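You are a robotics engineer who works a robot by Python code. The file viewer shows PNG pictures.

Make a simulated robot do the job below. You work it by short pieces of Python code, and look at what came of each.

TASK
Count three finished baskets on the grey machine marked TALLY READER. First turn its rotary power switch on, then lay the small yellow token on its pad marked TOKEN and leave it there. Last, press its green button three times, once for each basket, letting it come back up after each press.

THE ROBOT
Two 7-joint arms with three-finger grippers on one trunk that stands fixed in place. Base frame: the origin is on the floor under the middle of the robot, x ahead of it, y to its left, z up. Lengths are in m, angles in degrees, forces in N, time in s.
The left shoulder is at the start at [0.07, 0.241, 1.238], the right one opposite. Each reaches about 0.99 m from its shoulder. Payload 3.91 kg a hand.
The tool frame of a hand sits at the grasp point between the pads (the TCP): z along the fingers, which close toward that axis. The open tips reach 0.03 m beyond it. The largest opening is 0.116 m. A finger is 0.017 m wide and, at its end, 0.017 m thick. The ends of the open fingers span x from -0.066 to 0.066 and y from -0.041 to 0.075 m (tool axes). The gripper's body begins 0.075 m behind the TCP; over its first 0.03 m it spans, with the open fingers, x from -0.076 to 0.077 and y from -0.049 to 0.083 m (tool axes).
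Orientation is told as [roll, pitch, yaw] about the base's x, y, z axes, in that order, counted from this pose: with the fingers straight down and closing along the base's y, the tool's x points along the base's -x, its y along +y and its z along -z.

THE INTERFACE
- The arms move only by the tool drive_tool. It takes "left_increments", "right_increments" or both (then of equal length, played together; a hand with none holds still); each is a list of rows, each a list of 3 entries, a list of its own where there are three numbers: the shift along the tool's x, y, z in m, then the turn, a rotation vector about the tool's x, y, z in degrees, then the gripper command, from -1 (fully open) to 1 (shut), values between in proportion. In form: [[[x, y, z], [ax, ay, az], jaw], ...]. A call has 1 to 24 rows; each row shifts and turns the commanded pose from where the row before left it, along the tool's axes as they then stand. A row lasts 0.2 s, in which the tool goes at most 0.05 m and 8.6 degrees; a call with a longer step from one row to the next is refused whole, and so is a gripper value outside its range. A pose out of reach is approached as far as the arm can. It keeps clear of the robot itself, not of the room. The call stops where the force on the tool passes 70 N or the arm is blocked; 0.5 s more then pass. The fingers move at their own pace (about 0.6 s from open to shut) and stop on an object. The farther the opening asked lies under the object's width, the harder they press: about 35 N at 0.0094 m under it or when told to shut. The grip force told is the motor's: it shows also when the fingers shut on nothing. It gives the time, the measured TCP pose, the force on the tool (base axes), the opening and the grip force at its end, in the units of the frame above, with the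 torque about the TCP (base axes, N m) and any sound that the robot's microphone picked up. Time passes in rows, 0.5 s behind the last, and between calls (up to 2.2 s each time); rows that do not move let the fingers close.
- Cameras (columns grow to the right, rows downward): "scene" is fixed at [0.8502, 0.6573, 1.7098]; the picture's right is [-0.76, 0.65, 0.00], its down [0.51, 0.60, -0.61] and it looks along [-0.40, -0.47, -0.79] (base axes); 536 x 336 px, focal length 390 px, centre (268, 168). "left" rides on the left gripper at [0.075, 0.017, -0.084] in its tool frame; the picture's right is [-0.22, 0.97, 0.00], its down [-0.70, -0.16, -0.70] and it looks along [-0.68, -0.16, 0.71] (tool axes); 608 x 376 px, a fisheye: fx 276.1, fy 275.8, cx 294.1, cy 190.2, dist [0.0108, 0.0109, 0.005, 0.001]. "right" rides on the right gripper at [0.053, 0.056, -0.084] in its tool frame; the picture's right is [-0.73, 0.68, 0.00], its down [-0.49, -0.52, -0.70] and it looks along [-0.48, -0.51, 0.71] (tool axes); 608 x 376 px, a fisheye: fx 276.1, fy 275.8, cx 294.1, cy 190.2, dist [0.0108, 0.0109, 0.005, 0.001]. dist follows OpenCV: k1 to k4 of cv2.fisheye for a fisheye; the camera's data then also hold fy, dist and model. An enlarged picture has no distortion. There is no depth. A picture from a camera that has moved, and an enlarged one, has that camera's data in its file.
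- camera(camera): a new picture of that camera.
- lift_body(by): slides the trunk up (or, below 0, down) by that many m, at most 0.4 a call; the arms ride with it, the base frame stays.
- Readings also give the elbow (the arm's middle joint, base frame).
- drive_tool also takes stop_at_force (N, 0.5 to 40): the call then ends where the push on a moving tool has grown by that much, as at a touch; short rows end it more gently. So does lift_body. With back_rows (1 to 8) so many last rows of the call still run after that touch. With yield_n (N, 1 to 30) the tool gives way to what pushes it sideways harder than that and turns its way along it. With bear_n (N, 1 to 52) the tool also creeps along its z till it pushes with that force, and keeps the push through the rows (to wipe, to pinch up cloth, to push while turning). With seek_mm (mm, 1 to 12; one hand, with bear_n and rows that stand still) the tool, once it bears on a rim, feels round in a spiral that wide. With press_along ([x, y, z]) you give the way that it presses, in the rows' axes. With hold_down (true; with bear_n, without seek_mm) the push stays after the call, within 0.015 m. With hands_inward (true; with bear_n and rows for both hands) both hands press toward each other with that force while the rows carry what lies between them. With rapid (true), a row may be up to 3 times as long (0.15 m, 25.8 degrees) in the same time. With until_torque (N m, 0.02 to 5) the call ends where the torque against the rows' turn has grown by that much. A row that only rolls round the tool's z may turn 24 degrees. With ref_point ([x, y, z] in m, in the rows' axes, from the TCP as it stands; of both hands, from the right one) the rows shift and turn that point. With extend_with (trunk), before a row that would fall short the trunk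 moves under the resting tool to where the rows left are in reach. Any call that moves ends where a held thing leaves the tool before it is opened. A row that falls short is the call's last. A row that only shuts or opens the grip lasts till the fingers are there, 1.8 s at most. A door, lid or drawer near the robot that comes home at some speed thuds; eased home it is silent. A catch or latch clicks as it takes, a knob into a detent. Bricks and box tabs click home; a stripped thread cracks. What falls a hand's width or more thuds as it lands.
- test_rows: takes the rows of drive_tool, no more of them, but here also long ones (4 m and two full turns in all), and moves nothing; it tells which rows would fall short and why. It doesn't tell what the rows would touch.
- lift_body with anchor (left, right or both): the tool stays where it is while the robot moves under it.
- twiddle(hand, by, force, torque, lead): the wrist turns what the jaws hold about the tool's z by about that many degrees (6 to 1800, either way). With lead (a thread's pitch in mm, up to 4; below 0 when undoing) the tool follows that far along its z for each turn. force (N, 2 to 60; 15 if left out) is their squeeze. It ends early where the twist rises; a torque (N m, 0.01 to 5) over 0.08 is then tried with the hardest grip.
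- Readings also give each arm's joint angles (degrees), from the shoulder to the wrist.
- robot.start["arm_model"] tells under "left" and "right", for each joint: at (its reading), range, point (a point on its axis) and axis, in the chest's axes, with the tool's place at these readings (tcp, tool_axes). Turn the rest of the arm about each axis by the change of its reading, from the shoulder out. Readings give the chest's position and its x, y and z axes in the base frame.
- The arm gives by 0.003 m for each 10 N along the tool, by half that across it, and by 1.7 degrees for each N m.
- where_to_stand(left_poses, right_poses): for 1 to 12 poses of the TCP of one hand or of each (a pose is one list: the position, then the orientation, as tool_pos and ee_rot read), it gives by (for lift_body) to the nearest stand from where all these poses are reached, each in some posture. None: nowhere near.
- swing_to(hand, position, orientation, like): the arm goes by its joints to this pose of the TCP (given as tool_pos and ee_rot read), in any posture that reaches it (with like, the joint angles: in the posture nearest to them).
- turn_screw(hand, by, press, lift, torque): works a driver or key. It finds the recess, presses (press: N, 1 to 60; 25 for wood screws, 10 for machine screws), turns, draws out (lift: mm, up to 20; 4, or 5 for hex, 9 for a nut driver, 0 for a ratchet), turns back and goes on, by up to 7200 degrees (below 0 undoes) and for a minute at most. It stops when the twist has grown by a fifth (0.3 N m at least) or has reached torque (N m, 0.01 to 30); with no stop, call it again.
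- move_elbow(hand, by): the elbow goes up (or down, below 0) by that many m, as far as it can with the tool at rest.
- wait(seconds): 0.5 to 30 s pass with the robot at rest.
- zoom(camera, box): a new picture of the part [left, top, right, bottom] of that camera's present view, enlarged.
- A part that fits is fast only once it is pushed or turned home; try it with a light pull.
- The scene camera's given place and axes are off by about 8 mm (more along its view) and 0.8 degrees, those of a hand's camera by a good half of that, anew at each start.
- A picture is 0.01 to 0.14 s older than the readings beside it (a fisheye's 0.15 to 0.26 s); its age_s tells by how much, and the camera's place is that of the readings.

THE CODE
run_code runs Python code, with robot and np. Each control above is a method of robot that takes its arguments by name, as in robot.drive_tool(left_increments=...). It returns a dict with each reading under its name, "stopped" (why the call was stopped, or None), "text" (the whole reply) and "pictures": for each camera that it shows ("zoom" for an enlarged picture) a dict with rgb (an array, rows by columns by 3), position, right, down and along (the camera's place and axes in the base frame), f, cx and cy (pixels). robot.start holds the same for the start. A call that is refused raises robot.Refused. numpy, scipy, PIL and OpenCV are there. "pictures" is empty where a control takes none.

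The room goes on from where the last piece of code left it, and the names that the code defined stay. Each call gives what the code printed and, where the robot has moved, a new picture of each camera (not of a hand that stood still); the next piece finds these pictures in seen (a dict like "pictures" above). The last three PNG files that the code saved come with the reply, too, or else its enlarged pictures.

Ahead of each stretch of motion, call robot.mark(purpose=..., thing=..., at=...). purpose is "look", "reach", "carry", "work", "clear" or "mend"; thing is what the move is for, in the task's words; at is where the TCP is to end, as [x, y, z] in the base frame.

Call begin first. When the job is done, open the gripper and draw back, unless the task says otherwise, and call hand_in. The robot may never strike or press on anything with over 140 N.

Request:
begin()

```text
The code runs in /workdir/runs/start0.
t: 0.0
left_tool_pos: [0.4333, 0.5648, 1.2308]
left_ee_rot: [0.0, -0.1, -0.1]
left_ft_force: [0.1, -0.2, 0.2]
left_torque: [-0.01, 0.01, 0.02]
left_opening: 0.1159
left_grip_force: 0.1
left_joint angles: [161.0, -0.5, -50.5, 101.8, 38.8, -79.1, -33.0]
left_elbow: [0.2092, 0.263, 1.5816]
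right_tool_pos: [0.4344, -0.0267, 1.1928]
right_ee_rot: [0.0, 0.0, -0.1]
right_ft_force: [-0.1, 0.1, -0.7]
right_torque: [-0.01, 0.03, 0.02]
right_opening: 0.1162
right_grip_force: 0.0
right_joint angles: [132.7, 30.6, 73.8, 116.5, 95.9, 97.9, -132.0]
right_elbow: [0.3218, -0.404, 1.4597]
trunk travel left (down, up): [-0.775, 0.065]
chest position: [0.0047, 0.0012, 1.2373]
chest axes: [[1.0, -0.0004, -0.0033], [0.0004, 1.0, -0.0008], [0.0033, 0.0008, 1.0]]
at 0 s; pictures: scene, right, left
```

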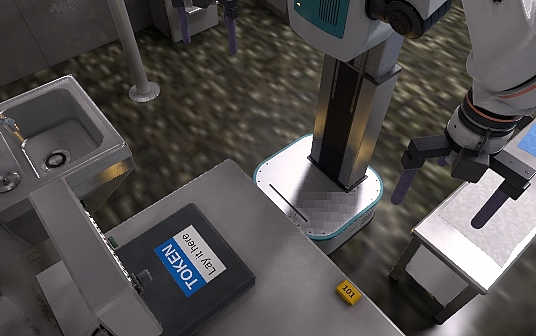

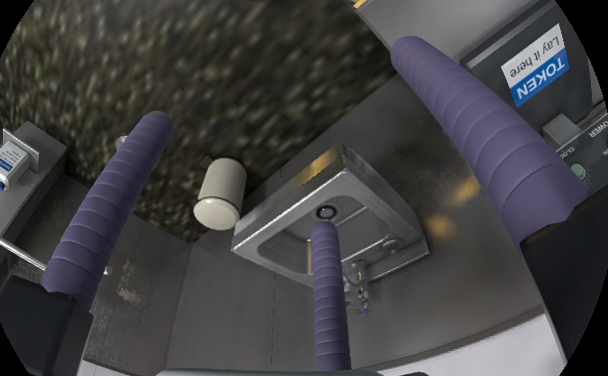

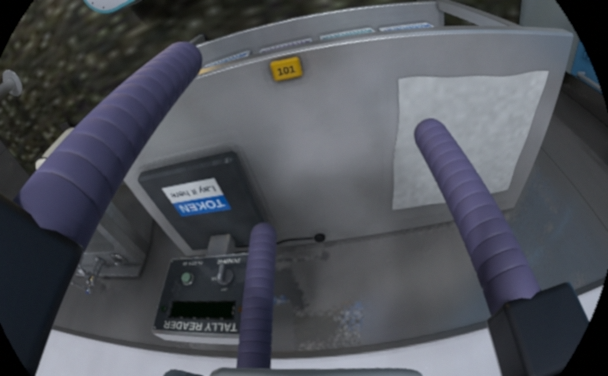

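```python
import json
from PIL import Image
print(robot.start.keys())
print({k:v for k,v in robot.start.items() if k not in('pictures',)})
for k,p in robot.start['pictures'].items():
    print(k,{a:b for a,b in p.items() if a!='rgb'})
z=robot.zoom(camera='left',box=[130,220,290,350])
print({a:b for a,b in z['pictures']['zoom'].items() if a!='rgb'})
z2=robot.zoom(camera='scene',box=[10,160,270,336])
z3=robot.zoom(camera='right',box=[450,0,608,220])
```

```text
dict_keys(['stopped', 'text', 't', 'left_tool_pos', 'left_ee_rot', 'left_ft_force', 'left_torque', 'left_opening', 'left_grip_force', 'left_joint angles', 'left_elbow', 'right_tool_pos', 'right_ee_rot', 'right_ft_force', 'right_torque', 'right_opening', 'right_grip_force', 'right_joint angles', 'right_elbow', 'trunk travel left (down, up)', 'chest position', 'chest axes', 'pictures', 'arm_model'])
{'stopped': None, 'text': 't: 0.0\nleft_tool_pos: [0.4333, 0.5648, 1.2308]\nleft_ee_rot: [0.0, -0.1, -0.1]\nleft_ft_force: [0.1, -0.2, 0.2]\nleft_torque: [-0.01, 0.01, 0.02]\nleft_opening: 0.1159\nleft_grip_force: 0.1\nleft_joint angles: [161.0, -0.5, -50.5, 101.8, 38.8, -79.1, -33.0]\nleft_elbow: [0.2092, 0.263, 1.5816]\nright_tool_pos: [0.4344, -0.0267, 1.1928]\nright_ee_rot: [0.0, 0.0, -0.1]\nright_ft_force: [-0.1, 0.1, -0.7]\nright_torque: [-0.01, 0.03, 0.02]\nright_opening: 0.1162\nright_grip_force: 0.0\nright_joint angles: [132.7, 30.6, 73.8, 116.5, 95.9, 97.9, -132.0]\nright_elbow: [0.3218, -0.404, 1.4597]\ntrunk travel left (down, up): [-0.775, 0.065]\nchest position: [0.0047, 0.0012, 1.2373]\nchest axes: [[1.0, -0.0004, -0.0033], [0.0004, 1.0, -0.0008], [0.0033, 0.0008, 1.0]]', 't': 0.0, 'left_tool_pos': [0.4333, 0.5648, 1.2308], 'left_ee_rot': [0.0, -0.1, -0.1], 'left_ft_force': [0.1, -0.2, 0.2], 'left_torque':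 [-0.01, 0.01, 0.02], 'left_opening': 0.1159, 'left_grip_force': 0.1, 'left_joint angles': [161.0, -0.5, -50.5, 101.8, 38.8, -79.1, -33.0], 'left_elbow': [0.2092, 0.263, 1.5816], 'right_tool_pos': [0.4344, -0.0267, 1.1928], 'right_ee_rot': [0.0, 0.0, -0.1], 'right_ft_force': [-0.1, 0.1, -0.7], 'right_torque': [-0.01, 0.03, 0.02], 'right_opening': 0.1162, 'right_grip_force': 0.0, 'right_joint angles': [132.7, 30.6, 73.8, 116.5, 95.9, 97.9, -132.0], 'right_elbow': [0.3218, -0.404, 1.4597], 'trunk travel left (down, up)': [-0.775, 0.065], 'chest position': [0.0047, 0.0012, 1.2373], 'chest axes': [[1.0, -0.0004, -0.0033], [0.0004, 1.0, -0.0008], [0.0033, 0.0008, 1.0]], 'arm_model': {'left': {'at': [160.97, -0.52, -50.46, 101.82, 38.77, -79.05, -32.95], 'range': [[-66.0, 170.0], [-23.0, 147.0], [-147.0, 147.0], [2.0, 144.0], [-164.0, 164.0], [-164.0, 164.0], [-172.0, 172.0]], 'point': [[0.0659, 0.1641, 0.0007], [0.0659, 0.24, 0.0008], [0.1018, 0.2389, 0.1059], [0.2051, 0.2614, 0.3446], [0.2851, 0.3606, 0.325], [0.4245, 0.5613, 0.2221], [0.4248, 0.5614, 0.1671]], 'axis': [[0.0, -1.0, -0.0008], [-0.9464, -0.0003, 0.323], [-0.323, 0.0099, -0.9463], [-0.7279, 0.6364, 0.2551], [-0.5258, -0.7569, 0.388], [0.4671, -0.7279, 0.502], [-0.0064, -0.0016, 1.0]], 'slides': [False, False, False, False, False, False, False], 'tcp': [0.4259, 0.5617, -0.0029], 'tool_axes': [[-1.0, 0.001, -0.0064], [0.001, 1.0, 0.0016], [0.0064, 0.0016, -1.0]]}, 'right': {'at': [132.69, 30.58, 73.83, 116.46, 95.87, 97.86, -131.96], 'range': [[-66.0, 170.0], [-23.0, 147.0], [-147.0, 147.0], [2.0, 144.0], [-164.0, 164.0], [-164.0, 164.0], [-172.0, 172.0]], 'point': [[0.0659, -0.1661, 0.0005], [0.0659, -0.242, 0.0004], [0.136, -0.2986, 0.0654], [0.3172, -0.4036, 0.2212], [0.3696, -0.2858, 0.222], [0.4251, -0.0294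, 0.1835], [0.4254, -0.0293, 0.1285]], 'axis': [[0.0, -1.0, -0.0008], [0.6804, 0.0006, -0.7328], [0.6309, -0.5092, 0.5854], [-0.5497, 0.2391, 0.8004], [0.2091, 0.967, -0.1453], [-0.6408, 0.5803, -0.5027], [0.0051, 0.0013, -1.0]], 'slides': [False, False, False, False, False, False, False], 'tcp': [0.4262, -0.0291, -0.0415], 'tool_axes': [[-1.0, 0.001, -0.0051], [0.0009, 1.0, 0.0013], [0.0051, 0.0013, -1.0]]}}}
scene {'position': array([0.8502, 0.6573, 1.7098]), 'right': array([-0.7621,  0.6474,  0.    ]), 'down': array([ 0.5121,  0.6028, -0.6119]), 'along': array([-0.3962, -0.4664, -0.7909]), 'f': 390.5, 'cx': 268.0, 'cy': 168.0, 'age_s': 0.067}
right {'position': array([0.3805, 0.029 , 1.2768]), 'right': array([7.329e-01, 6.803e-01, 6.000e-04]), 'down': array([ 0.4861, -0.5242,  0.6991]), 'along': array([ 0.4761, -0.5121, -0.715 ]), 'f': 276.1, 'cx': 294.1, 'cy': 190.2, 'fy': 275.8, 'dist': array([0.0108, 0.0109, 0.005 , 0.001 ]), 'model': 'fisheye', 'age_s': 0.196}
left {'position': array([0.3588, 0.5811, 1.3142]), 'right': array([ 2.254e-01,  9.743e-01, -6.000e-04]), 'down': array([ 0.6957, -0.1604,  0.7002]), 'along': array([ 0.6821, -0.1582, -0.714 ]), 'f': 276.1, 'cx': 294.1, 'cy': 190.2, 'fy': 275.8, 'dist': array([0.0108, 0.0109, 0.005 , 0.001 ]), 'model': 'fisheye', 'age_s': 0.22}
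{'position': array([0.3588, 0.5811, 1.3142]), 'right': array([ 2.254e-01,  9.743e-01, -6.000e-04]), 'down': array([ 0.6957, -0.1604,  0.7002]), 'along': array([ 0.6821, -0.1582, -0.714 ]), 'f': 810.0, 'cx': 620.0, 'cy': -42.3, 'age_s': 0.22}
at 0 s; pictures: 002_zoom.png, 003_zoom.png, 004_zoom.png
```

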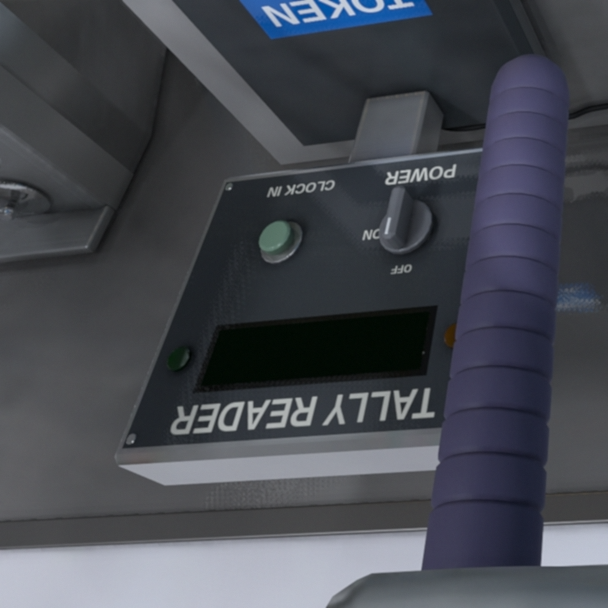

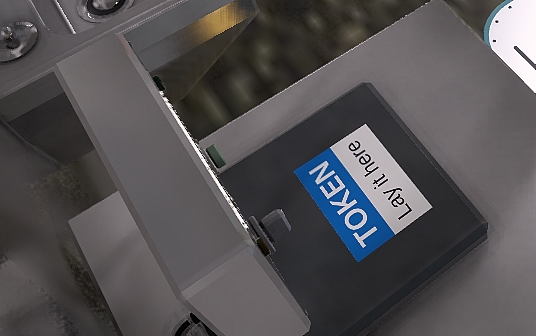

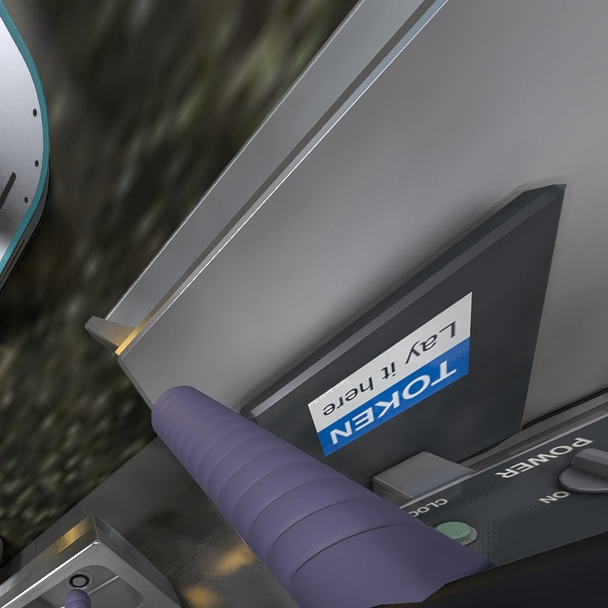

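```python
import cv2
from scipy.spatial.transform import Rotation as Rot
def ray(p,u,v):
    if p.get('model')=='fisheye':
        K=np.array([[p['f'],0,p['cx']],[0,p['fy'],p['cy']],[0,0,1]])
        x,y=cv2.fisheye.undistortPoints(np.array([[[u,v]]],float),K,np.array(p['dist'],float))[0,0]
    else:
        x,y=(u-p['cx'])/p['f'],(v-p['cy'])/p['f']
    d=np.array(p['right'])*x+np.array(p['down'])*y+np.array(p['along'])
    return np.array(p['position'],float),d/np.linalg.norm(d)
def tri(*rs):
    A=np.zeros((3,3));b=np.zeros(3)
    for o,d in rs:
        M=np.eye(3)-np.outer(d,d);A+=M;b+=M@o
    X=np.linalg.solve(A,b)
    return X,[round(float(np.linalg.norm(np.cross(X-o,d))),4) for o,d in rs]
def proj(p,X):
    r=np.array(X)-p['position'];c=np.array([r@p['right'],r@p['down'],r@p['along']])
    if p.get('model')=='fisheye':
        K=np.array([[p['f'],0,p['cx']],[0,p['fy'],p['cy']],[0,0,1]])
        return cv2.fisheye.projectPoints(c.reshape(1,1,3),np.zeros(3),np.zeros(3),K,np.array(p['dist'],float))[0][0,0]
    return np.array([p['cx']+p['f']*c[0]/c[2],p['cy']+p['f']*c[1]/c[2]])
def hit(r,n,c):
    o,d=r;n=np.array(n,float);return o+d*((c-o@n)/(d@n))
def Z(cam,box):
    return robot.zoom(camera=cam,box=box)['pictures']['zoom']
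zL0=z['pictures']['zoom'];zS0=z2['pictures']['zoom'];zR0=z3['pictures']['zoom']
zLk=Z('left',[170,245,250,305])
zSk=Z('scene',[85,220,175,305])
zRk=Z('right',[520,100,608,200])
for a in (zLk,zSk,zRk):print(a['rgb'].shape,a['f'],a['cx'],a['cy'])
```

```text
(608, 608, 3) 1744.7 892.4 -286.7
(336, 536, 3) 1543.8 813.5 -205.6
(608, 608, 3) 275.7 16.5 591.1
at 0 s; pictures: 005_zoom.png, 006_zoom.png, 007_zoom.png
```

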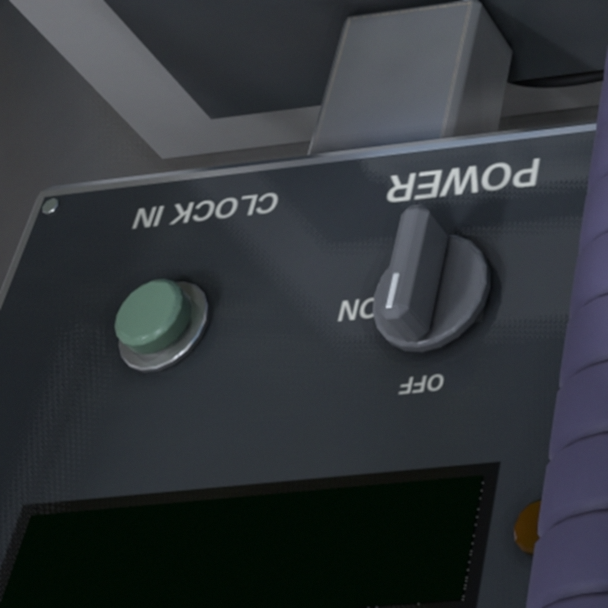

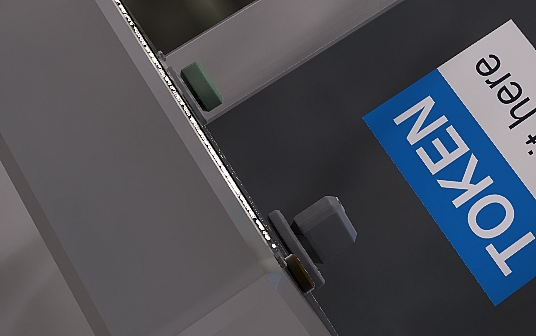

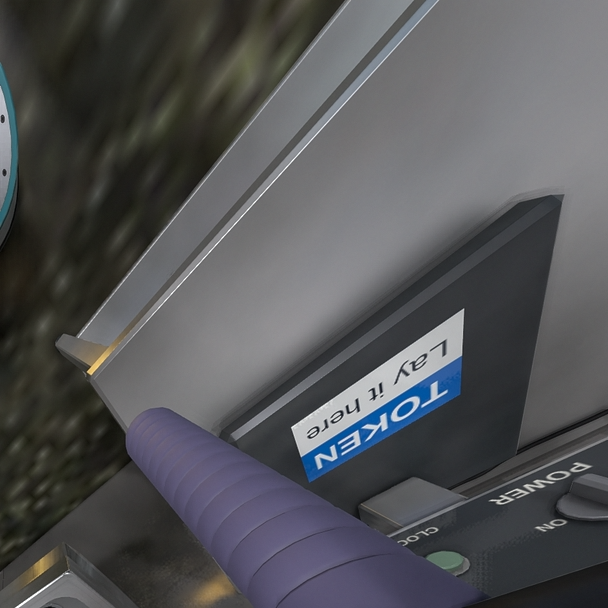

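```python
zLt=Z('left',[255,40,320,100])
zSt=Z('scene',[315,265,385,320])
zLp=Z('left',[120,130,290,265])
for a in (zLt,zSt,zLp):print(a['rgb'].shape,a['f'],a['cx'],a['cy'])
```

```text
(608, 608, 3) 2268.1 364.6 1376.6
(336, 536, 3) 2385.9 -232.9 -592.6
(608, 608, 3) 833.2 620.3 276.8
at 0 s; pictures: 008_zoom.png, 009_zoom.png, 010_zoom.png
```

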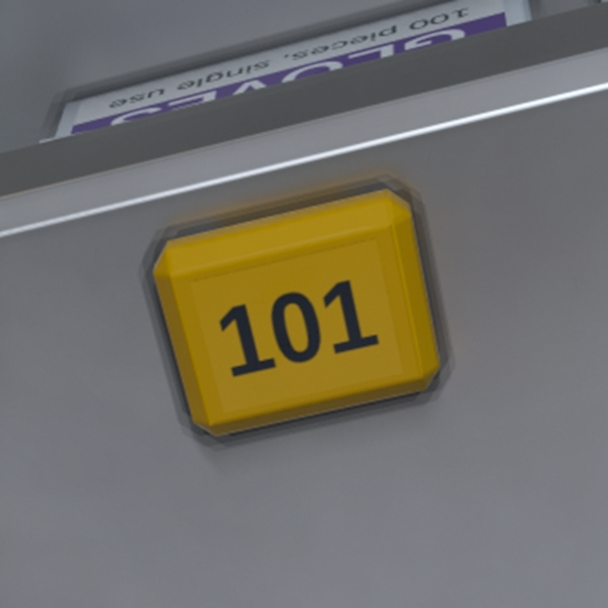

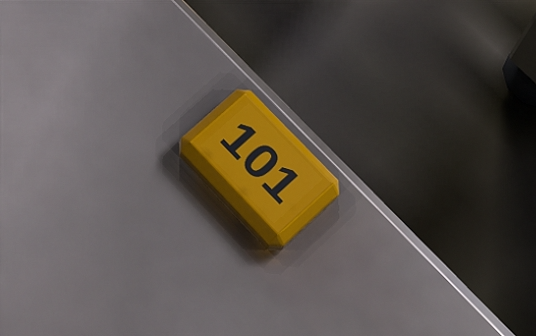

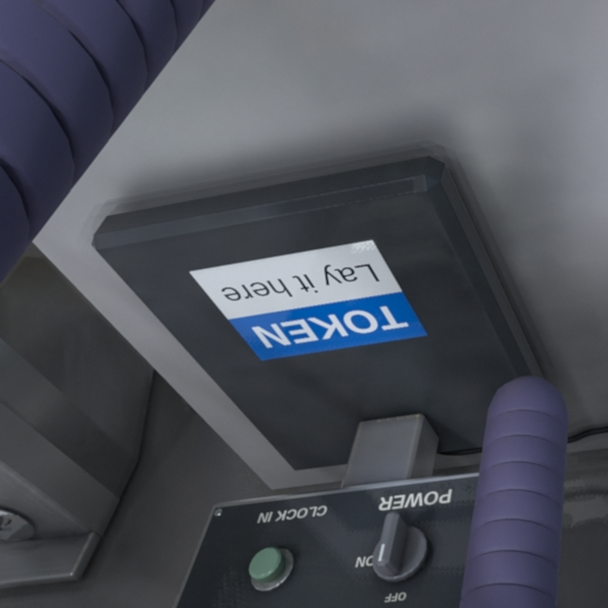

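```python
np.set_printoptions(precision=4,suppress=True)
pts={'Lay':[(zLp,373,240),(zS0,432,208),(zR0,471,292)],
'here':[(zLp,190,271),(zS0,365,124),(zR0,307,402)],
'N':[(zLp,262,361),(zS0,294,171),(zR0,325,456)],
'T':[(zLp,427,335),(zS0,358,262),(zR0,468,373)],
'tok0':[(zLt,297,327),(zSt,260,162)],
'btn':[(zLk,149,313),(zSk,208,83),(zR0,455,529)],
'knobtop':[(zLk,396,312),(zSk,346,219)],
}
for k,v in pts.items():
    rs=[ray(*a) for a in v]
    print(k,*tri(*rs))
    if len(rs)==3:
        print('   LS',*tri(rs[0],rs[1]),' LR',*tri(rs[0],rs[2]),' SR',*tri(rs[1],rs[2]))
```

```text
Lay [0.6923 0.3308 0.8921] [0.0018, 0.001, 0.0013]
   LS [0.6925 0.3293 0.8891] [0.0004, 0.0004]  LR [0.6916 0.3312 0.8925] [0.0015, 0.0015]  SR [0.693  0.3309 0.8935] [0.0003, 0.0003]
here [0.6899 0.1902 0.8914] [0.0017, 0.003, 0.0016]
   LS [0.6909 0.1879 0.8891] [0.002, 0.002]  LR [0.6895 0.1918 0.8906] [0.0001, 0.0001]  SR [0.6895 0.1896 0.893 ] [0.0021, 0.0021]
N [0.7904 0.1895 0.893 ] [0.0022, 0.0026, 0.001]
   LS [0.7912 0.1874 0.8905] [0.0021, 0.0021]  LR [0.7906 0.1908 0.892 ] [0.001, 0.001]  SR [0.7901 0.189  0.8951] [0.0014, 0.0014]
T [0.7918 0.3295 0.8931] [0.0024, 0.0016, 0.0018]
   LS [0.7927 0.3274 0.8891] [0.0008, 0.0008]  LR [0.7905 0.3301 0.8936] [0.0019, 0.0019]  SR [0.7924 0.3296 0.8951] [0.0008, 0.0008]
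tok0 [0.5127 0.5334 0.8617] [0.0016, 0.0016]
btn [0.8476 0.2094 1.0375] [0.0031, 0.0031, 0.0023]
   LS [0.8496 0.2055 1.0335] [0.0018, 0.0018]  LR [0.8455 0.2111 1.0375] [0.002, 0.002]  SR [0.848  0.2098 1.04  ] [0.002, 0.002]
knobtop [0.8325 0.313  1.0513] [0.0031, 0.0031]
at 0 s; pictures: none, as the robot has not moved
```

```python
zRk2=Z('right',[555,105,608,190])
print(zRk2['f'],zRk2['cx'],zRk2['cy'])
zSk2=Z('scene',[115,250,170,300])
zLk2=Z('left',[205,255,240,290])
```

```text
283.6 -0.4 608.1
at 0 s; pictures: 011_zoom.png, 012_zoom.png, 013_zoom.png
```

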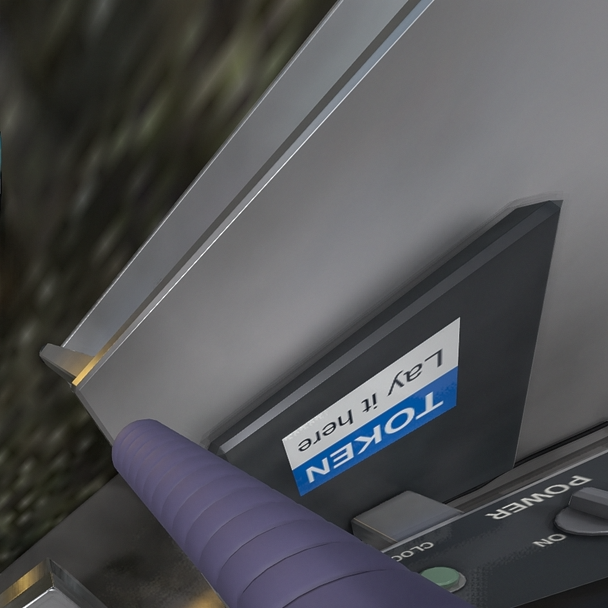

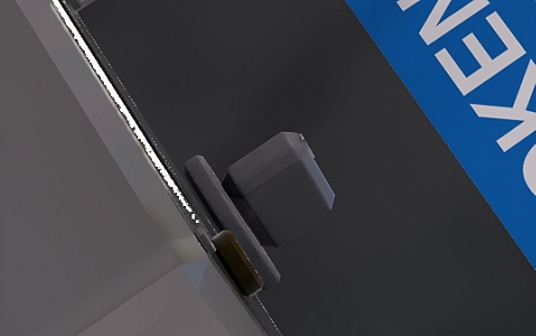

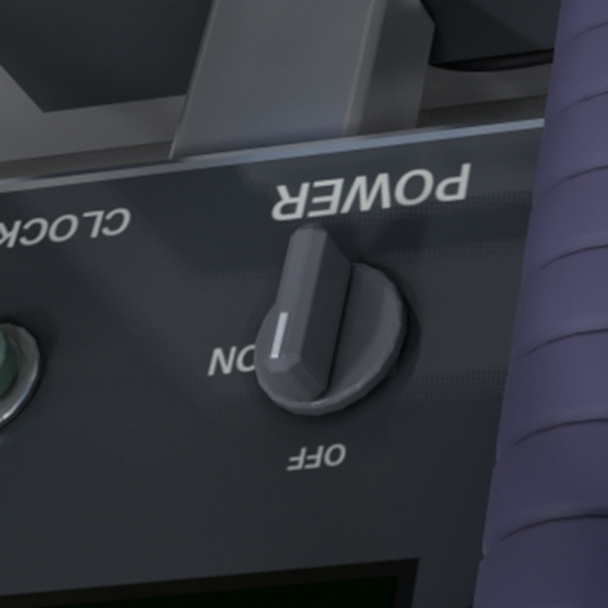

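```python
pts={'P_of_POWER_bottom':[(zLk2,468,165),(zR0,595,444)],
'R_of_POWER_bottom':[(zLk2,277,184),(zR0,512,476)],
'N_of_ON':[(zLk2,220,361),(zR0,545,502)],
'C_of_CLOCK':[(zLk2,121,219),(zR0,442,502)],
'btn':[(zLk,149,313),(zR0,455,529)]}
for k,v in pts.items():
    print(k,*tri(*[ray(*a) for a in v]))
for X in (0.858,0.862):
  print('plane',X)
  for n,(p,u,v) in {'OFF':(zLk2,317,457),'ON_N':(zLk2,220,361),'POWER':(zLk2,371,193),'CLOCKIN':(zLk,205,211),'disc c':(zLk2,336,340),'ring c':(zLk,165,326),
    'TL':(zL0,118,460),'BL':(zL0,225,178),'Bmid':(zL0,480,150),'Tmid':(zL0,440,447),'disp1':(zL0,218,325),'disp2':(zL0,438,307),'disp3':(zL0,426,375),'disp4':(zL0,195,390)}.items():
    print('  ',n,hit(ray(p,u,v),[1,0,0],X))
print('knob from scene, at z 1.055')
for u,v in [(281,132),(303,135),(335,200),(228,168),(274,246),(186,160),(280,285)]:
    print(u,v,hit(ray(zSk2,u,v),[0,0,1],1.055),hit(ray(zSk2,u,v),[0,0,1],1.037))
print('knob front from left, x=.832')
for u,v in [(307,226),(293,234),(324,234),(272,362),(302,364),(285,372),(282,313),(276,358)]:
    print(u,v,hit(ray(zLk2,u,v),[1,0,0],0.832))
print('token')
for u,v in [(167,280),(390,222),(420,380),(210,425),(153,270),(168,241),(388,189),(410,205),(441,368),(425,390),(213,435),(193,420)]:
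    print(u,v,hit(ray(zLt,u,v),[0,0,1],0.862))
for u,v in [(247,91),(338,180),(338,195),(280,249),(268,245),(180,150),(181,138),(237,90),(192,140),(279,232)]:
    print(u,v,hit(ray(zSt,u,v),[0,0,1],0.862))
```

```text
P_of_POWER_bottom [0.86   0.338  0.9945] [0.008, 0.008]
R_of_POWER_bottom [0.8557 0.2846 0.9943] [0.0069, 0.0069]
N_of_ON [0.862  0.2751 1.0366] [0.0029, 0.0029]
C_of_CLOCK [0.8608 0.235  0.9908] [0.0027, 0.0027]
btn [0.8455 0.2111 1.0375] [0.002, 0.002]
plane 0.858
   OFF [0.858  0.3099 1.0644]
   ON_N [0.858  0.2769 1.0356]
   POWER [0.858  0.3103 0.9912]
   CLOCKIN [0.858  0.2105 0.9901]
   disc c [0.858  0.3087 1.0334]
   ring c [0.858  0.2089 1.0336]
   TL [0.858  0.1395 1.171 ]
   BL [0.858  0.1373 0.9711]
   Bmid [0.858  0.3559 0.976 ]
   Tmid [0.858  0.3574 1.1762]
   disp1 [0.858  0.1784 1.0909]
   disp2 [0.858  0.3419 1.0934]
   disp3 [0.858  0.3412 1.1355]
   disp4 [0.858  0.1781 1.1327]
plane 0.862
   OFF [0.862  0.3077 1.0624]
   ON_N [0.862  0.2744 1.0333]
   POWER [0.862  0.3082 0.9886]
   CLOCKIN [0.862  0.2075 0.9875]
   disc c [0.862  0.3065 1.0312]
   ring c [0.862  0.2059 1.0314]
   TL [0.862  0.1359 1.1698]
   BL [0.862  0.1337 0.9684]
   Bmid [0.862  0.3541 0.9733]
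   Tmid [0.862  0.3556 1.1751]
   disp1 [0.862  0.1752 1.0891]
   disp2 [0.862  0.34   1.0917]
   disp3 [0.862  0.3392 1.1341]
   disp4 [0.862  0.1748 1.1313]
knob from scene, at z 1.055
281 132 [0.8352 0.3028 1.055 ] [0.8348 0.2931 1.037 ]
303 135 [0.8312 0.3073 1.055 ] [0.8307 0.2977 1.037 ]
335 200 [0.8338 0.3283 1.055 ] [0.8333 0.3192 1.037 ]
228 168 [0.8506 0.3026 1.055 ] [0.8506 0.2929 1.037 ]
274 246 [0.8519 0.3289 1.055 ] [0.8519 0.3198 1.037 ]
186 160 [0.8579 0.2936 1.055 ] [0.8581 0.2836 1.037 ]
280 285 [0.8557 0.3388 1.055 ] [0.8559 0.3301 1.037 ]
knob front from left, x=.832
307 226 [0.832  0.3083 1.0153]
293 234 [0.832  0.3049 1.0171]
324 234 [0.832  0.3136 1.0182]
272 362 [0.832  0.3069 1.0519]
302 364 [0.832  0.3151 1.0534]
285 372 [0.832 0.311 1.055]
282 313 [0.832  0.3067 1.039 ]
276 358 [0.832  0.3077 1.051 ]
token
167 280 [0.4989 0.51   0.862 ]
390 222 [0.4984 0.5534 0.862 ]
420 380 [0.5278 0.5528 0.862 ]
210 425 [0.527  0.5105 0.862 ]
153 270 [0.4966 0.5079 0.862 ]
168 241 [0.4923 0.5121 0.862 ]
388 189 [0.4928 0.5543 0.862 ]
410 205 [0.4964 0.5576 0.862 ]
441 368 [0.5265 0.5573 0.862 ]
425 390 [0.5299 0.5534 0.862 ]
213 435 [0.529  0.5106 0.862 ]
193 420 [0.5253 0.5075 0.862 ]
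247 91 [0.4968 0.5139 0.862 ]
338 180 [0.4964 0.5576 0.862 ]
338 195 [0.5005 0.5612 0.862 ]
280 249 [0.5307 0.5608 0.862 ]
268 245 [0.5329 0.5571 0.862 ]
180 150 [0.5317 0.5132 0.862 ]
181 138 [0.5282 0.5104 0.862 ]
237 90 [0.4993 0.5112 0.862 ]
192 140 [0.5257 0.5135 0.862 ]
279 232 [0.5265 0.5565 0.862 ]
at 0 s; pictures: none, as the robot has not moved
```

```python
S0=robot.start['pictures']['scene'];L0=robot.start['pictures']['left'];R0p=robot.start['pictures']['right']
print('table corner',tri(ray(zS0,437,1),ray(zR0,118,354)), tri(ray(S0,228,158),ray(zR0,118,354)))
RB=np.diag([-1.,1,-1])
def Rof(rpy): return Rot.from_euler('xyz',rpy,degrees=True).as_matrix()@RB
def rpyof(R): return Rot.from_matrix(R@RB.T).as_euler('xyz',degrees=True)
def pose(r,h='left'): return np.array(r[h+'_tool_pos']),Rof(r[h+'_ee_rot'])
p0,Rl0=pose(robot.start)
def tips(op,zz=0.0215):
    r=op/2+0.0085
    return [np.array([0,r,zz]),np.array([.866*r,-.5*r,zz]),np.array([-.866*r,-.5*r,zz])]
zs=[]
for t in tips(0.116):
    uv=proj(L0,p0+Rl0@t);print(t,uv)
    zz=Z('left',[int(uv[0]-40),int(uv[1]-40),int(uv[0]+40),int(uv[1]+40)]);zs.append(zz)
ims=[]
for t,zz in zip(tips(0.116),zs):
    im=zz['rgb'].copy()
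    rng=np.random.default_rng(0)
    for h in (0,-0.02,-0.04):
        c=p0+Rl0@(t+[0,0,h]);d=c-zz['position'];D=np.linalg.norm(d);d/=D
        a=np.cross(d,[0,0,1.]);a/=np.linalg.norm(a);b=np.cross(d,a)
        for th in np.linspace(0,2*np.pi,90):
            q=proj(zz,c+0.0085*(a*np.cos(th)+b*np.sin(th)));cv2.circle(im,(int(q[0]),int(q[1])),1,(255,0,0),-1)
    ims.append(im)
Image.fromarray(np.hstack(ims)).save('f.png')
```

```text
table corner (array([0.4817, 0.0558, 0.8434]), [0.0026, 0.0026]) (array([0.4809, 0.0542, 0.8524]), [0.0042, 0.0042])
[0.     0.0665 0.0215] [433.0125 127.8486]
[ 0.0576 -0.0333  0.0215] [181.6761  53.7433]
[-0.0576 -0.0333  0.0215] [264.7926 231.979 ]
at 0 s; pictures: f.png
```

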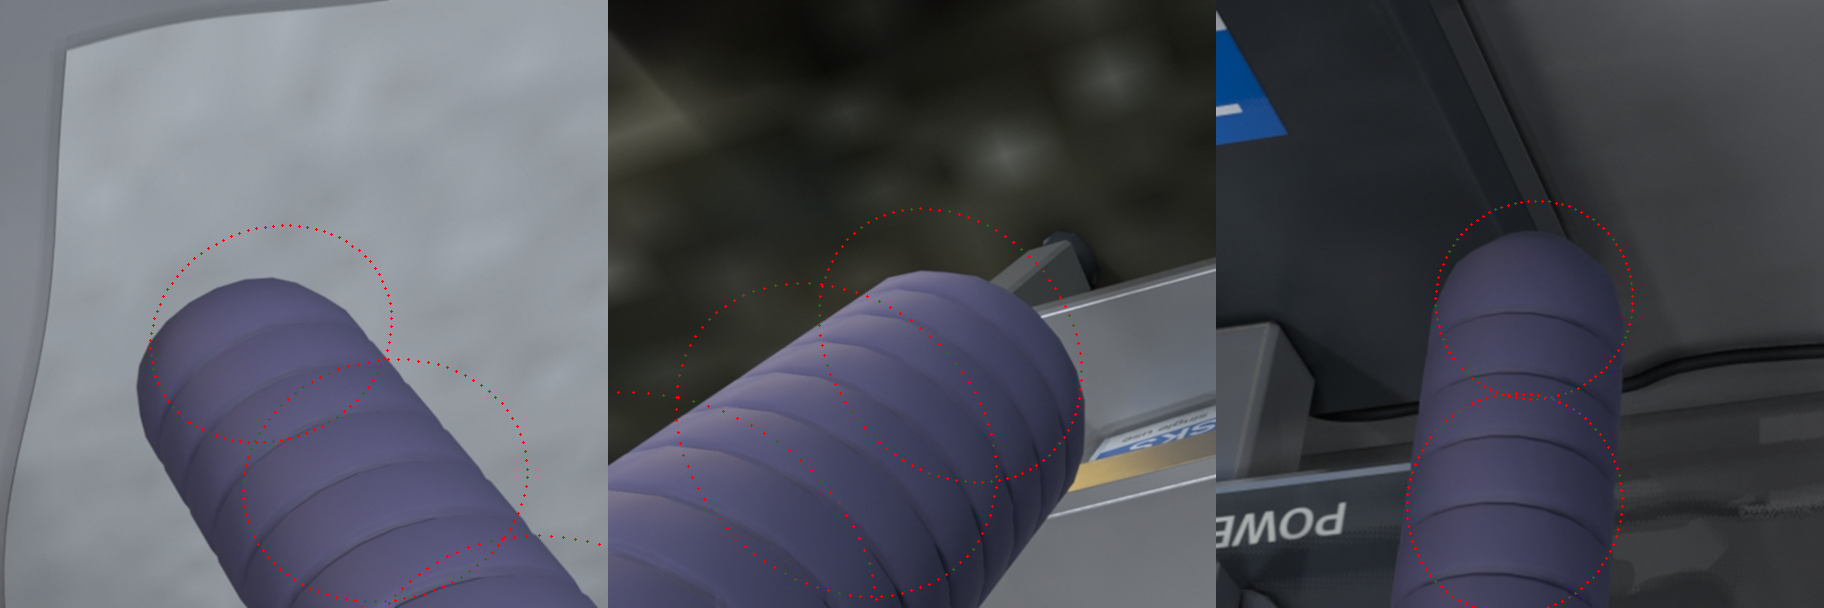

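```python
from scipy.optimize import least_squares
def purple(im):
    f=cv2.GaussianBlur(im.astype(np.float32),(0,0),1.2)
    r,g,b=f[...,0],f[...,1],f[...,2]
    s=(r+g+b)/3+8
    return ((b-g)/s>0.20)&((r-g)/s>-0.04)
def outline(pic,step=4):
    m=purple(pic['rgb']).astype(np.uint8)
    m=cv2.morphologyEx(m,cv2.MORPH_OPEN,np.ones((5,5),np.uint8));m=cv2.morphologyEx(m,cv2.MORPH_CLOSE,np.ones((7,7),np.uint8))
    cs,_=cv2.findContours(m,cv2.RETR_EXTERNAL,cv2.CHAIN_APPROX_NONE)
    out=[]
    H,W=m.shape
    for c in cs:
        if cv2.contourArea(c)<3000: continue
        for u,v in c[::step,0]:
            if 4<u<W-5 and 4<v<H-5: out.append((u,v))
    return np.array(out)
fz=zs+[Z('left',[50,70,180,220]),Z('left',[215,260,310,360]),Z('left',[430,160,550,290])]
ims=[];FR=[]
for zz in fz:
    o=outline(zz);im=zz['rgb'].copy()
    for u,v in o:
        cv2.circle(im,(int(u),int(v)),1,(255,0,0),-1)
        FR.append(Rl0.T@ray(zz,u,v)[1])
    ims.append(im)
FR=np.array(FR);camT=Rl0.T@(L0['position']-p0);print(camT,len(FR))
Image.fromarray(np.vstack([np.hstack(ims[:3]),np.hstack(ims[3:])])).resize((1368,912)).save('f.png')
def fres(dt,dr,rays,op,ztip=0.03,rad=0.0085):
    o=camT+dt;d=Rot.from_rotvec(dr).apply(rays)
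    best=None
    for t in tips(op,ztip-rad):
        w=t-o
        # closest point on the finger's axis (z<=tip centre) to each ray
        dz=d[:,2];wd=d@w
        s=(wd*dz-w[2])/(1-dz**2);s=np.minimum(s,0)
        P=w[None]+s[:,None]*np.array([0,0,1.])
        e=np.linalg.norm(np.cross(P,d),axis=1)-rad
        best=e if best is None else np.where(np.abs(e)<np.abs(best),e,best)
    return best
def f(x): return np.r_[fres(x[:3],x[3:6],FR,0.116,x[6],x[7])/0.0003/4,x[:3]/0.003,x[3:6]/np.radians(.35),(x[6]-.03)/.001,(x[7]-.0085)/.0005]
s=least_squares(f,np.r_[np.zeros(6),.03,.0085],loss='soft_l1',f_scale=0.25,x_scale=1e-3)
print(s.x[:3],np.degrees(s.x[3:6]),s.x[6:],np.median(np.abs(fres(s.x[:3],s.x[3:6],FR,0.116,s.x[6],s.x[7]))))
```

```text
[ 0.0744  0.0162 -0.0835] 1768
[0.0026 0.0024 0.0001] [ 0.6653  0.4952 -0.1596] [0.03  0.008] 0.00033066320852451463
at 0 s; pictures: f.png
```

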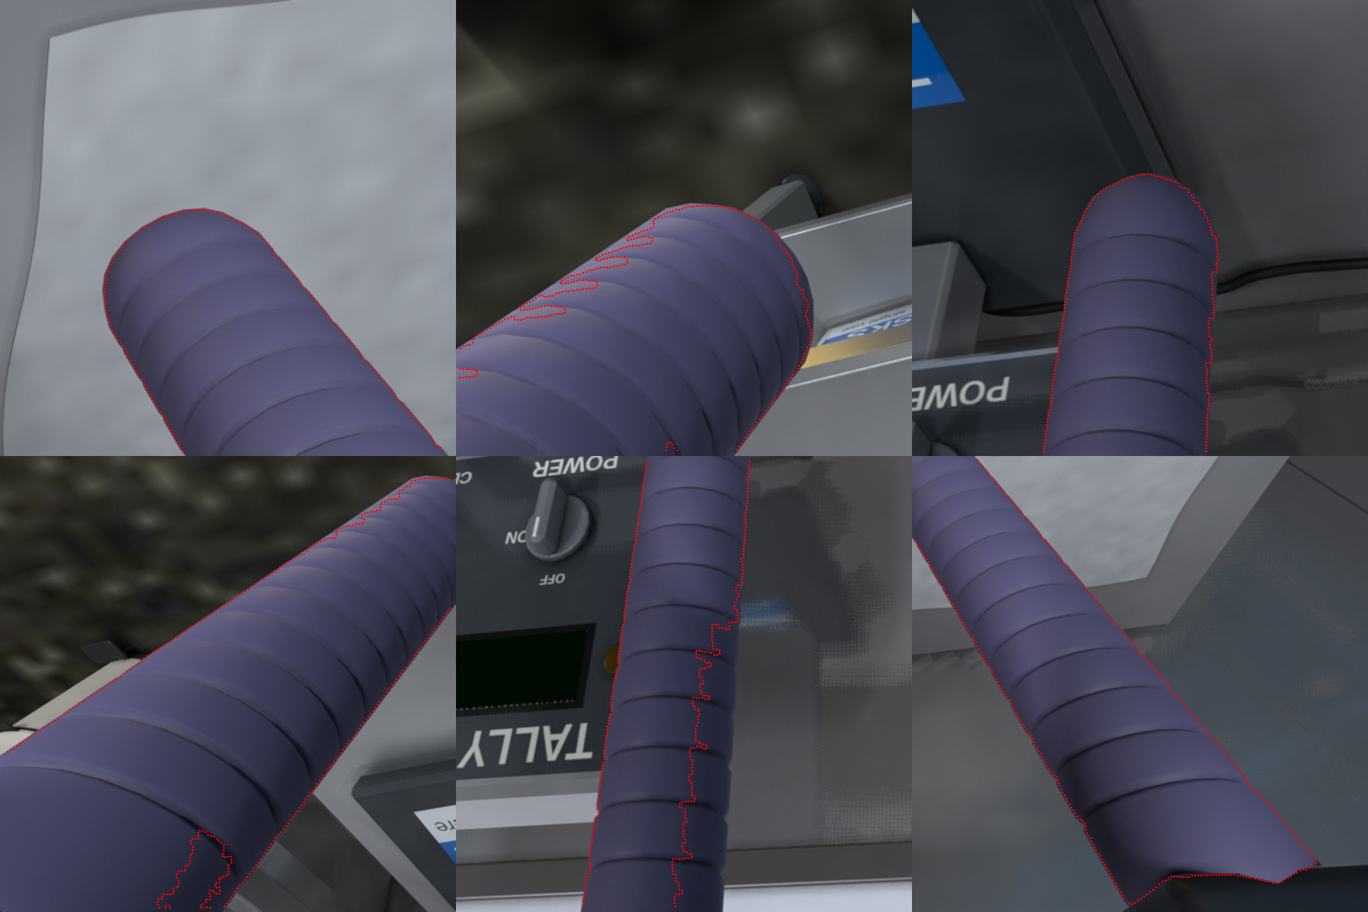

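```python
from scipy.interpolate import CubicSpline
def jaw_of(op): return float(np.clip(1-2*op/0.116,-1,1))
def rows_from(p,R,poses):
    rows=[]
    for q,Q,j in poses:
        rows.append([[float(a) for a in R.T@(q-p)],[float(a) for a in Rot.from_matrix(R.T@Q).as_rotvec(degrees=True)],float(j)])
        p,R=q,Q
    return rows
def ease(n,k=0.25):
    # trapezoid speed profile
    t=(np.arange(n)+.5)/n
    v=np.minimum(1,np.minimum(t,1-t)/k*0.85+0.15);s=np.cumsum(v);return s/s[-1]
def bez(P,s):
    P=[np.array(a,float) for a in P]
    while len(P)>1:P=[(1-s)*a+s*b for a,b in zip(P[:-1],P[1:])]
    return P[0]
def path(P,Ra,Rb,ja,jb,n=None,rs=(0,1),js=(0,1),vmax=0.046,wmax=8.2):
    rv=Rot.from_matrix(Ra.T@Rb).as_rotvec()
    for m in ([n] if n else range(2,60)):
        out=[]
        for s in ease(m):
            a=np.clip((s-rs[0])/(rs[1]-rs[0]),0,1);b=np.clip((s-js[0])/(js[1]-js[0]),0,1)
            out.append((bez(P,s),Ra@Rot.from_rotvec(rv*a).as_matrix(),ja+(jb-ja)*b))
        rows=rows_from(np.array(P[0],float),Ra,out)
        if max(np.linalg.norm(r[0]) for r in rows)<=vmax and max(np.linalg.norm(r[1]) for r in rows)<=wmax: break
    return out
def Rh(roll,pitch=0):  # fingers ahead, tool y to the left at roll 0; pitch>0 dips the fingers
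    B=np.array([[0,0,1],[0,1,0],[-1,0,0.]])
    return Rot.from_euler('y',pitch,degrees=True).as_matrix()@Rot.from_euler('x',roll,degrees=True).as_matrix()@B
AM=robot.start['arm_model']['left']
def fk(q):
    R=np.eye(3);t=np.zeros(3);pts=[]
    for i in range(7):
        pt=np.array(AM['point'][i]);ax=np.array(AM['axis'][i]);ax=ax/np.linalg.norm(ax)
        pts.append(R@pt+t)
        Q=Rot.from_rotvec(ax*np.radians(q[i]-AM['at'][i])).as_matrix()
        t=t+R@(pt-Q@pt);R=R@Q
    C=np.array(robot.start['chest position']);A=np.array(robot.start['chest axes']).T
    return C+A@(R@np.array(AM['tcp'])+t),A@R@np.array(AM['tool_axes']).T,[C+A@a for a in pts]
def ik_follow(q,poses):
    q=np.array(q,float);Qs=[]
    for p,R,_ in poses:
        for it in range(8):
            a,A,_=fk(q);e=np.r_[p-a,0.3*Rot.from_matrix(R@A.T).as_rotvec()]
            J=np.zeros((6,7))
            for i in range(7):
                d=q.copy();d[i]+=.01;b,B,_=fk(d);J[:,i]=np.r_[b-a,0.3*Rot.from_matrix(B@A.T).as_rotvec()]/.01
            q=q+J.T@np.linalg.solve(J@J.T+1e-8*np.eye(6),e)
        Qs.append(q.copy())
    return np.array(Qs)
K=np.array([0.858,0.3105,1.036])
for roll in (0,-60,60):
    Rk=Rh(roll)
    ps=path([p0,[0.56,0.40,1.12],[0.66,0.3105,1.036],[0.755,0.3105,1.036]],Rl0,Rk,-1,jaw_of(.06),rs=(0,.9))
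    rows=rows_from(p0,Rl0,ps)
    ext=[(np.array([0.82,0.3105,1.036]),Rk,0)]+[(np.array([0.82,0.3105,1.036]),Rh(roll+a),0) for a in (30,60,90)]
    print(roll,len(rows));print(np.round(ik_follow(AM['at'],ps+ext)[[len(ps)//2,len(ps)-1,len(ps),-1]],0))
    rr=rows_from(p0,Rl0,(ps[1::2]+[ps[-1]]+ext))
    print(robot.test_rows(left_increments=rr)['text'])
```

```text
0 17
[[ 164.   56.   -0.  129.   23.   36.  -91.]
 [ 108.   51.   37.  107.  -48.   71.  -62.]
 [ 104.   44.   40.   94.  -44.   64.  -55.]
 [ 116.   26.   15.   94.  -38.   73. -127.]]
left hand would fall short: row 5, 6, 7, 8, 9, 10, 11, 12, 13 (row 5: joint 5 at its end (1 is at the shoulder); short by 0.008 m and 2.0 degrees; another posture of the arm reaches the last pose; with extend_with the robot looks for a place from which the rows are in reach)
-60 18
[[164.  80.   5. 125.  36.  32. -86.]
 [ 98.  57.  51. 107. -48.  66.  -9.]
 [ 96.  50.  53.  94. -45.  60.  -3.]
 [110.  38.  29.  94. -42.  68. -79.]]
left hand would fall short: row 6, 7, 8, 9, 10, 11, 12, 13, 14 (row 6: joint 5 at its end (1 is at the shoulder); short by 0.007 m and 2.0 degrees; another posture of the arm reaches the last pose; with extend_with the robot looks for a place from which the rows are in reach)
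60 18
[[ 154.   26.   -2.  130.    5.   48.  -91.]
 [ 122.   20.    4.  107.  -40.   86.  -95.]
 [ 117.   19.    7.   94.  -36.   76.  -91.]
 [ 115.   -9.  -18.   94.  -22.   80. -153.]]
every row is in reach
at 0 s; pictures: scene
```

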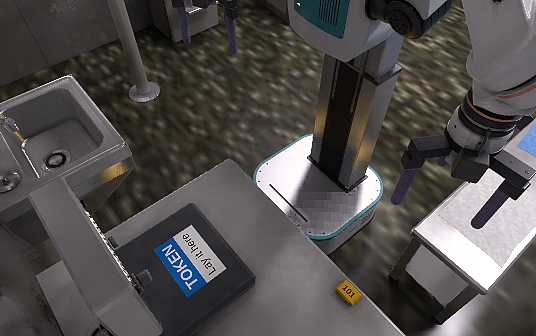

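```python
RNG=np.array(AM['range'])
def swivel(q):
    _,_,P=fk(q);s,e,w=P[1],P[3],P[5];u=(w-s)/np.linalg.norm(w-s)
    up=np.array([0,0,1.])-u[2]*u;up/=np.linalg.norm(up);lf=np.cross(up,u)
    return np.degrees(np.arctan2((e-s)@lf,(e-s)@up))
def ik(p,R,sw,q0):
    def f(q):
        a,A,_=fk(q);return np.r_[(p-a)*100,Rot.from_matrix(R@A.T).as_rotvec()*30,(swivel(q)-sw)*.1]
    s=least_squares(f,np.clip(q0,RNG[:,0]+1,RNG[:,1]-1),bounds=(RNG[:,0],RNG[:,1]),max_nfev=40)
    return s.x,s.cost
print('start swivel',swivel(AM['at']))
def sols(p,R,sw):
    out=[]
    for w in ([-60,70,-60],[60,-70,60],[-100,-70,100],[100,70,-100],[60,-70,-100],[-60,70,100]):
        q,c=ik(np.array(p),R,sw,np.r_[110,30,10,100,w])
        if c<1e-3 and not any(np.abs(q-o).max()<2 for o in out): out.append(q)
    return out
for sw in (0,45):
    print('swivel',sw)
    for name,p,R in [('knob0',[.82,.31,1.036],Rh(0)),('knob-60',[.82,.31,1.036],Rh(-60)),('tok0',[.513,.533,.875],Rof([0,0,0])),('pad0',[.74,.26,.925],Rof([0,0,0])),('btn',[.82,.21,1.036],Rh(0))]:
        print(name,[np.round(q).astype(int).tolist() for q in sols(p,R,sw)])
```

```text
start swivel -16.402729040977444
swivel 0
knob0 [[118, 7, -4, 94, -30, 79, -19]]
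knob-60 [[118, 7, -4, 94, -30, 79, 41]]
tok0 [[131, 26, -21, 98, 8, -32, -25]]
pad0 [[116, 1, -1, 65, 16, -59, 14]]
btn [[118, -3, 2, 95, -19, 79, -24]]
swivel 45
knob0 [[109, 39, 31, 94, -42, 68, -50]]
knob-60 [[109, 39, 31, 94, -42, 68, 10]]
tok0 [[139, 60, 3, 98, -53, -56, 26]]
pad0 [[108, 25, 39, 65, -33, -72, 43]]
btn [[107, 29, 35, 95, -35, 76, -58]]
at 0 s; pictures: none, as the robot has not moved
```

```python
def show_swing(qa,qb,n=9):
    for s in np.linspace(0,1,n):
        q=np.array(qa)*(1-s)+np.array(qb)*s;a,A,P=fk(q)
        ends=np.array([a+A@v for v in [[0,.075,.03],[.066,-.04,.03],[-.066,-.04,.03],[.1,.02,-.09],[0,.085,-.09],[-.077,-.05,-.09]]])
        print(round(s,2),a,'z-axis',np.round(A[:,2],2),'low',round(ends[:,2].min(),3),'maxx',round(ends[:,0].max(),3),'elbow',np.round(P[3],2))
pre=np.array([0.75,0.306,1.036])
qpre,c=ik(pre,Rh(0),5,[118,7,-4,94,-30,79,-19]);print(qpre,c,rpyof(Rh(0)))
show_swing(AM['at'],qpre)
```

```text
solution.py:74: UserWarning: Gimbal lock detected. Setting third angle to zero since it is not possible to uniquely determine all angles.
[122.4216  11.0225  -1.5531 107.6814 -36.8768  89.6503 -28.3769] 6.764811035011505e-22 [  0. -90.   0.]
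0.0 [0.4308 0.5627 1.2325] z-axis [ 0.  0. -1.] low 1.202 maxx 0.507 elbow [0.21 0.26 1.58]
0.12 [0.4888 0.5815 1.1814] z-axis [ 0.07  0.19 -0.98] low 1.14 maxx 0.56 elbow [0.24 0.27 1.57]
0.25 [0.5488 0.5884 1.1365] z-axis [ 0.2   0.33 -0.92] low 1.083 maxx 0.62 elbow [0.27 0.28 1.55]
0.38 [0.61   0.5772 1.0981] z-axis [ 0.37  0.42 -0.83] low 1.033 maxx 0.683 elbow [0.3  0.28 1.53]
0.5 [0.6676 0.5447 1.0667] z-axis [ 0.56  0.42 -0.72] low 0.993 maxx 0.74 elbow [0.32 0.29 1.51]
0.62 [0.715  0.4926 1.0435] z-axis [ 0.74  0.34 -0.58] low 0.963 maxx 0.783 elbow [0.34 0.3  1.48]
0.75 [0.7459 0.428  1.0306] z-axis [ 0.89  0.21 -0.41] low 0.948 maxx 0.804 elbow [0.36 0.3  1.46]
0.88 [0.7572 0.3618 1.0288] z-axis [ 0.97  0.08 -0.21] low 0.951 maxx 0.803 elbow [0.38 0.31 1.43]
1.0 [0.75  0.306 1.036] z-axis [ 1.  0. -0.] low 0.936 maxx 0.78 elbow [0.39 0.31 1.4 ]
at 0 s; pictures: none, as the robot has not moved
```

```python
import warnings;warnings.filterwarnings('ignore')
robot.mark(purpose='reach',thing='rotary power switch',at=[0.82,0.306,1.036])
r=robot.swing_to(hand='left',position=[0.75,0.306,1.036],orientation=[0,-90,0],like=[float(a) for a in qpre])
print(r['text'])
```

```text
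t: 7.3
left_tool_pos: [0.7501, 0.3057, 1.0365]
left_ee_rot: [151.4, -89.8, -151.2]
left_ft_force: [0.1, -0.1, -0.3]
left_torque: [0.02, 0.02, -0.01]
left_opening: 0.1159
left_grip_force: 0.1
left_joint angles: [123.0, 9.7, -2.4, 108.5, -36.6, 90.8, -27.9]
left_elbow: [0.3948, 0.3066, 1.4079]
right_tool_pos: [0.4343, -0.0271, 1.1924]
right_ee_rot: [0.0, 0.0, -0.1]
right_ft_force: [-0.5, 0.1, 0.0]
right_torque: [0.0, 0.04, -0.02]
right_opening: 0.1162
right_grip_force: 0.1
right_joint angles: [132.8, 30.6, 73.9, 116.5, 96.0, 98.0, -131.9]
right_elbow: [0.3235, -0.4011, 1.4567]
trunk travel left (down, up): [-0.775, 0.065]
chest position: [0.0043, -0.0007, 1.2364]
chest axes: [[1.0, 0.0, -0.0041], [0.0, 1.0, -0.0003], [0.0041, 0.0003, 1.0]]
at 7 s; pictures: scene, left
```

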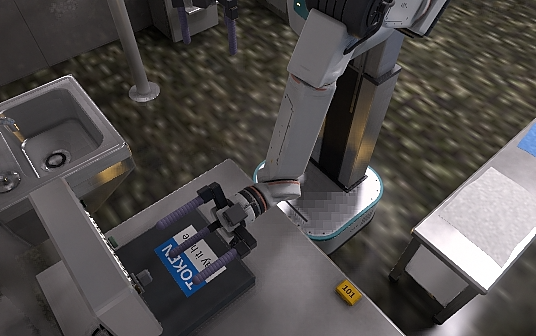

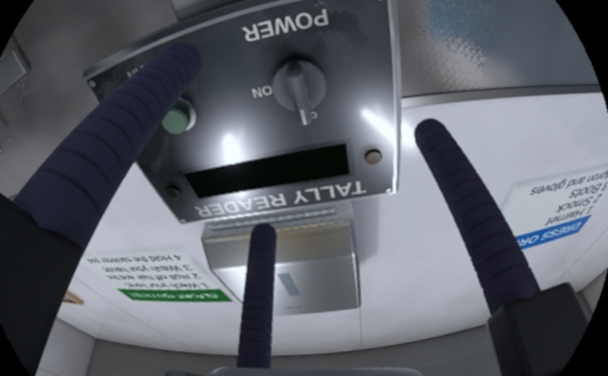

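```python
p1,R1=pose(r);L1=seen['left'];print(R1,R1.T@(L1['position']-p1),R1.T@L1['along'],Rl0.T@L0['along'],R1.T@L1['right'],Rl0.T@L0['right'])
a1=Z('left',[240,10,350,135]);a2=Z('left',[140,85,220,165]);a3=Z('left',[150,0,420,240])
```

```text
[[ 0.0031 -0.0035  1.    ]
 [ 0.0017  1.      0.0035]
 [-1.      0.0017  0.0031]] [ 0.0752  0.0184 -0.0839] [-0.6813 -0.1587  0.7145] [-0.6811 -0.157   0.7152] [-0.2244  0.9745  0.0026] [-0.2237  0.9747  0.001 ]
at 7 s; pictures: 026_zoom.png, 027_zoom.png, 028_zoom.png
```

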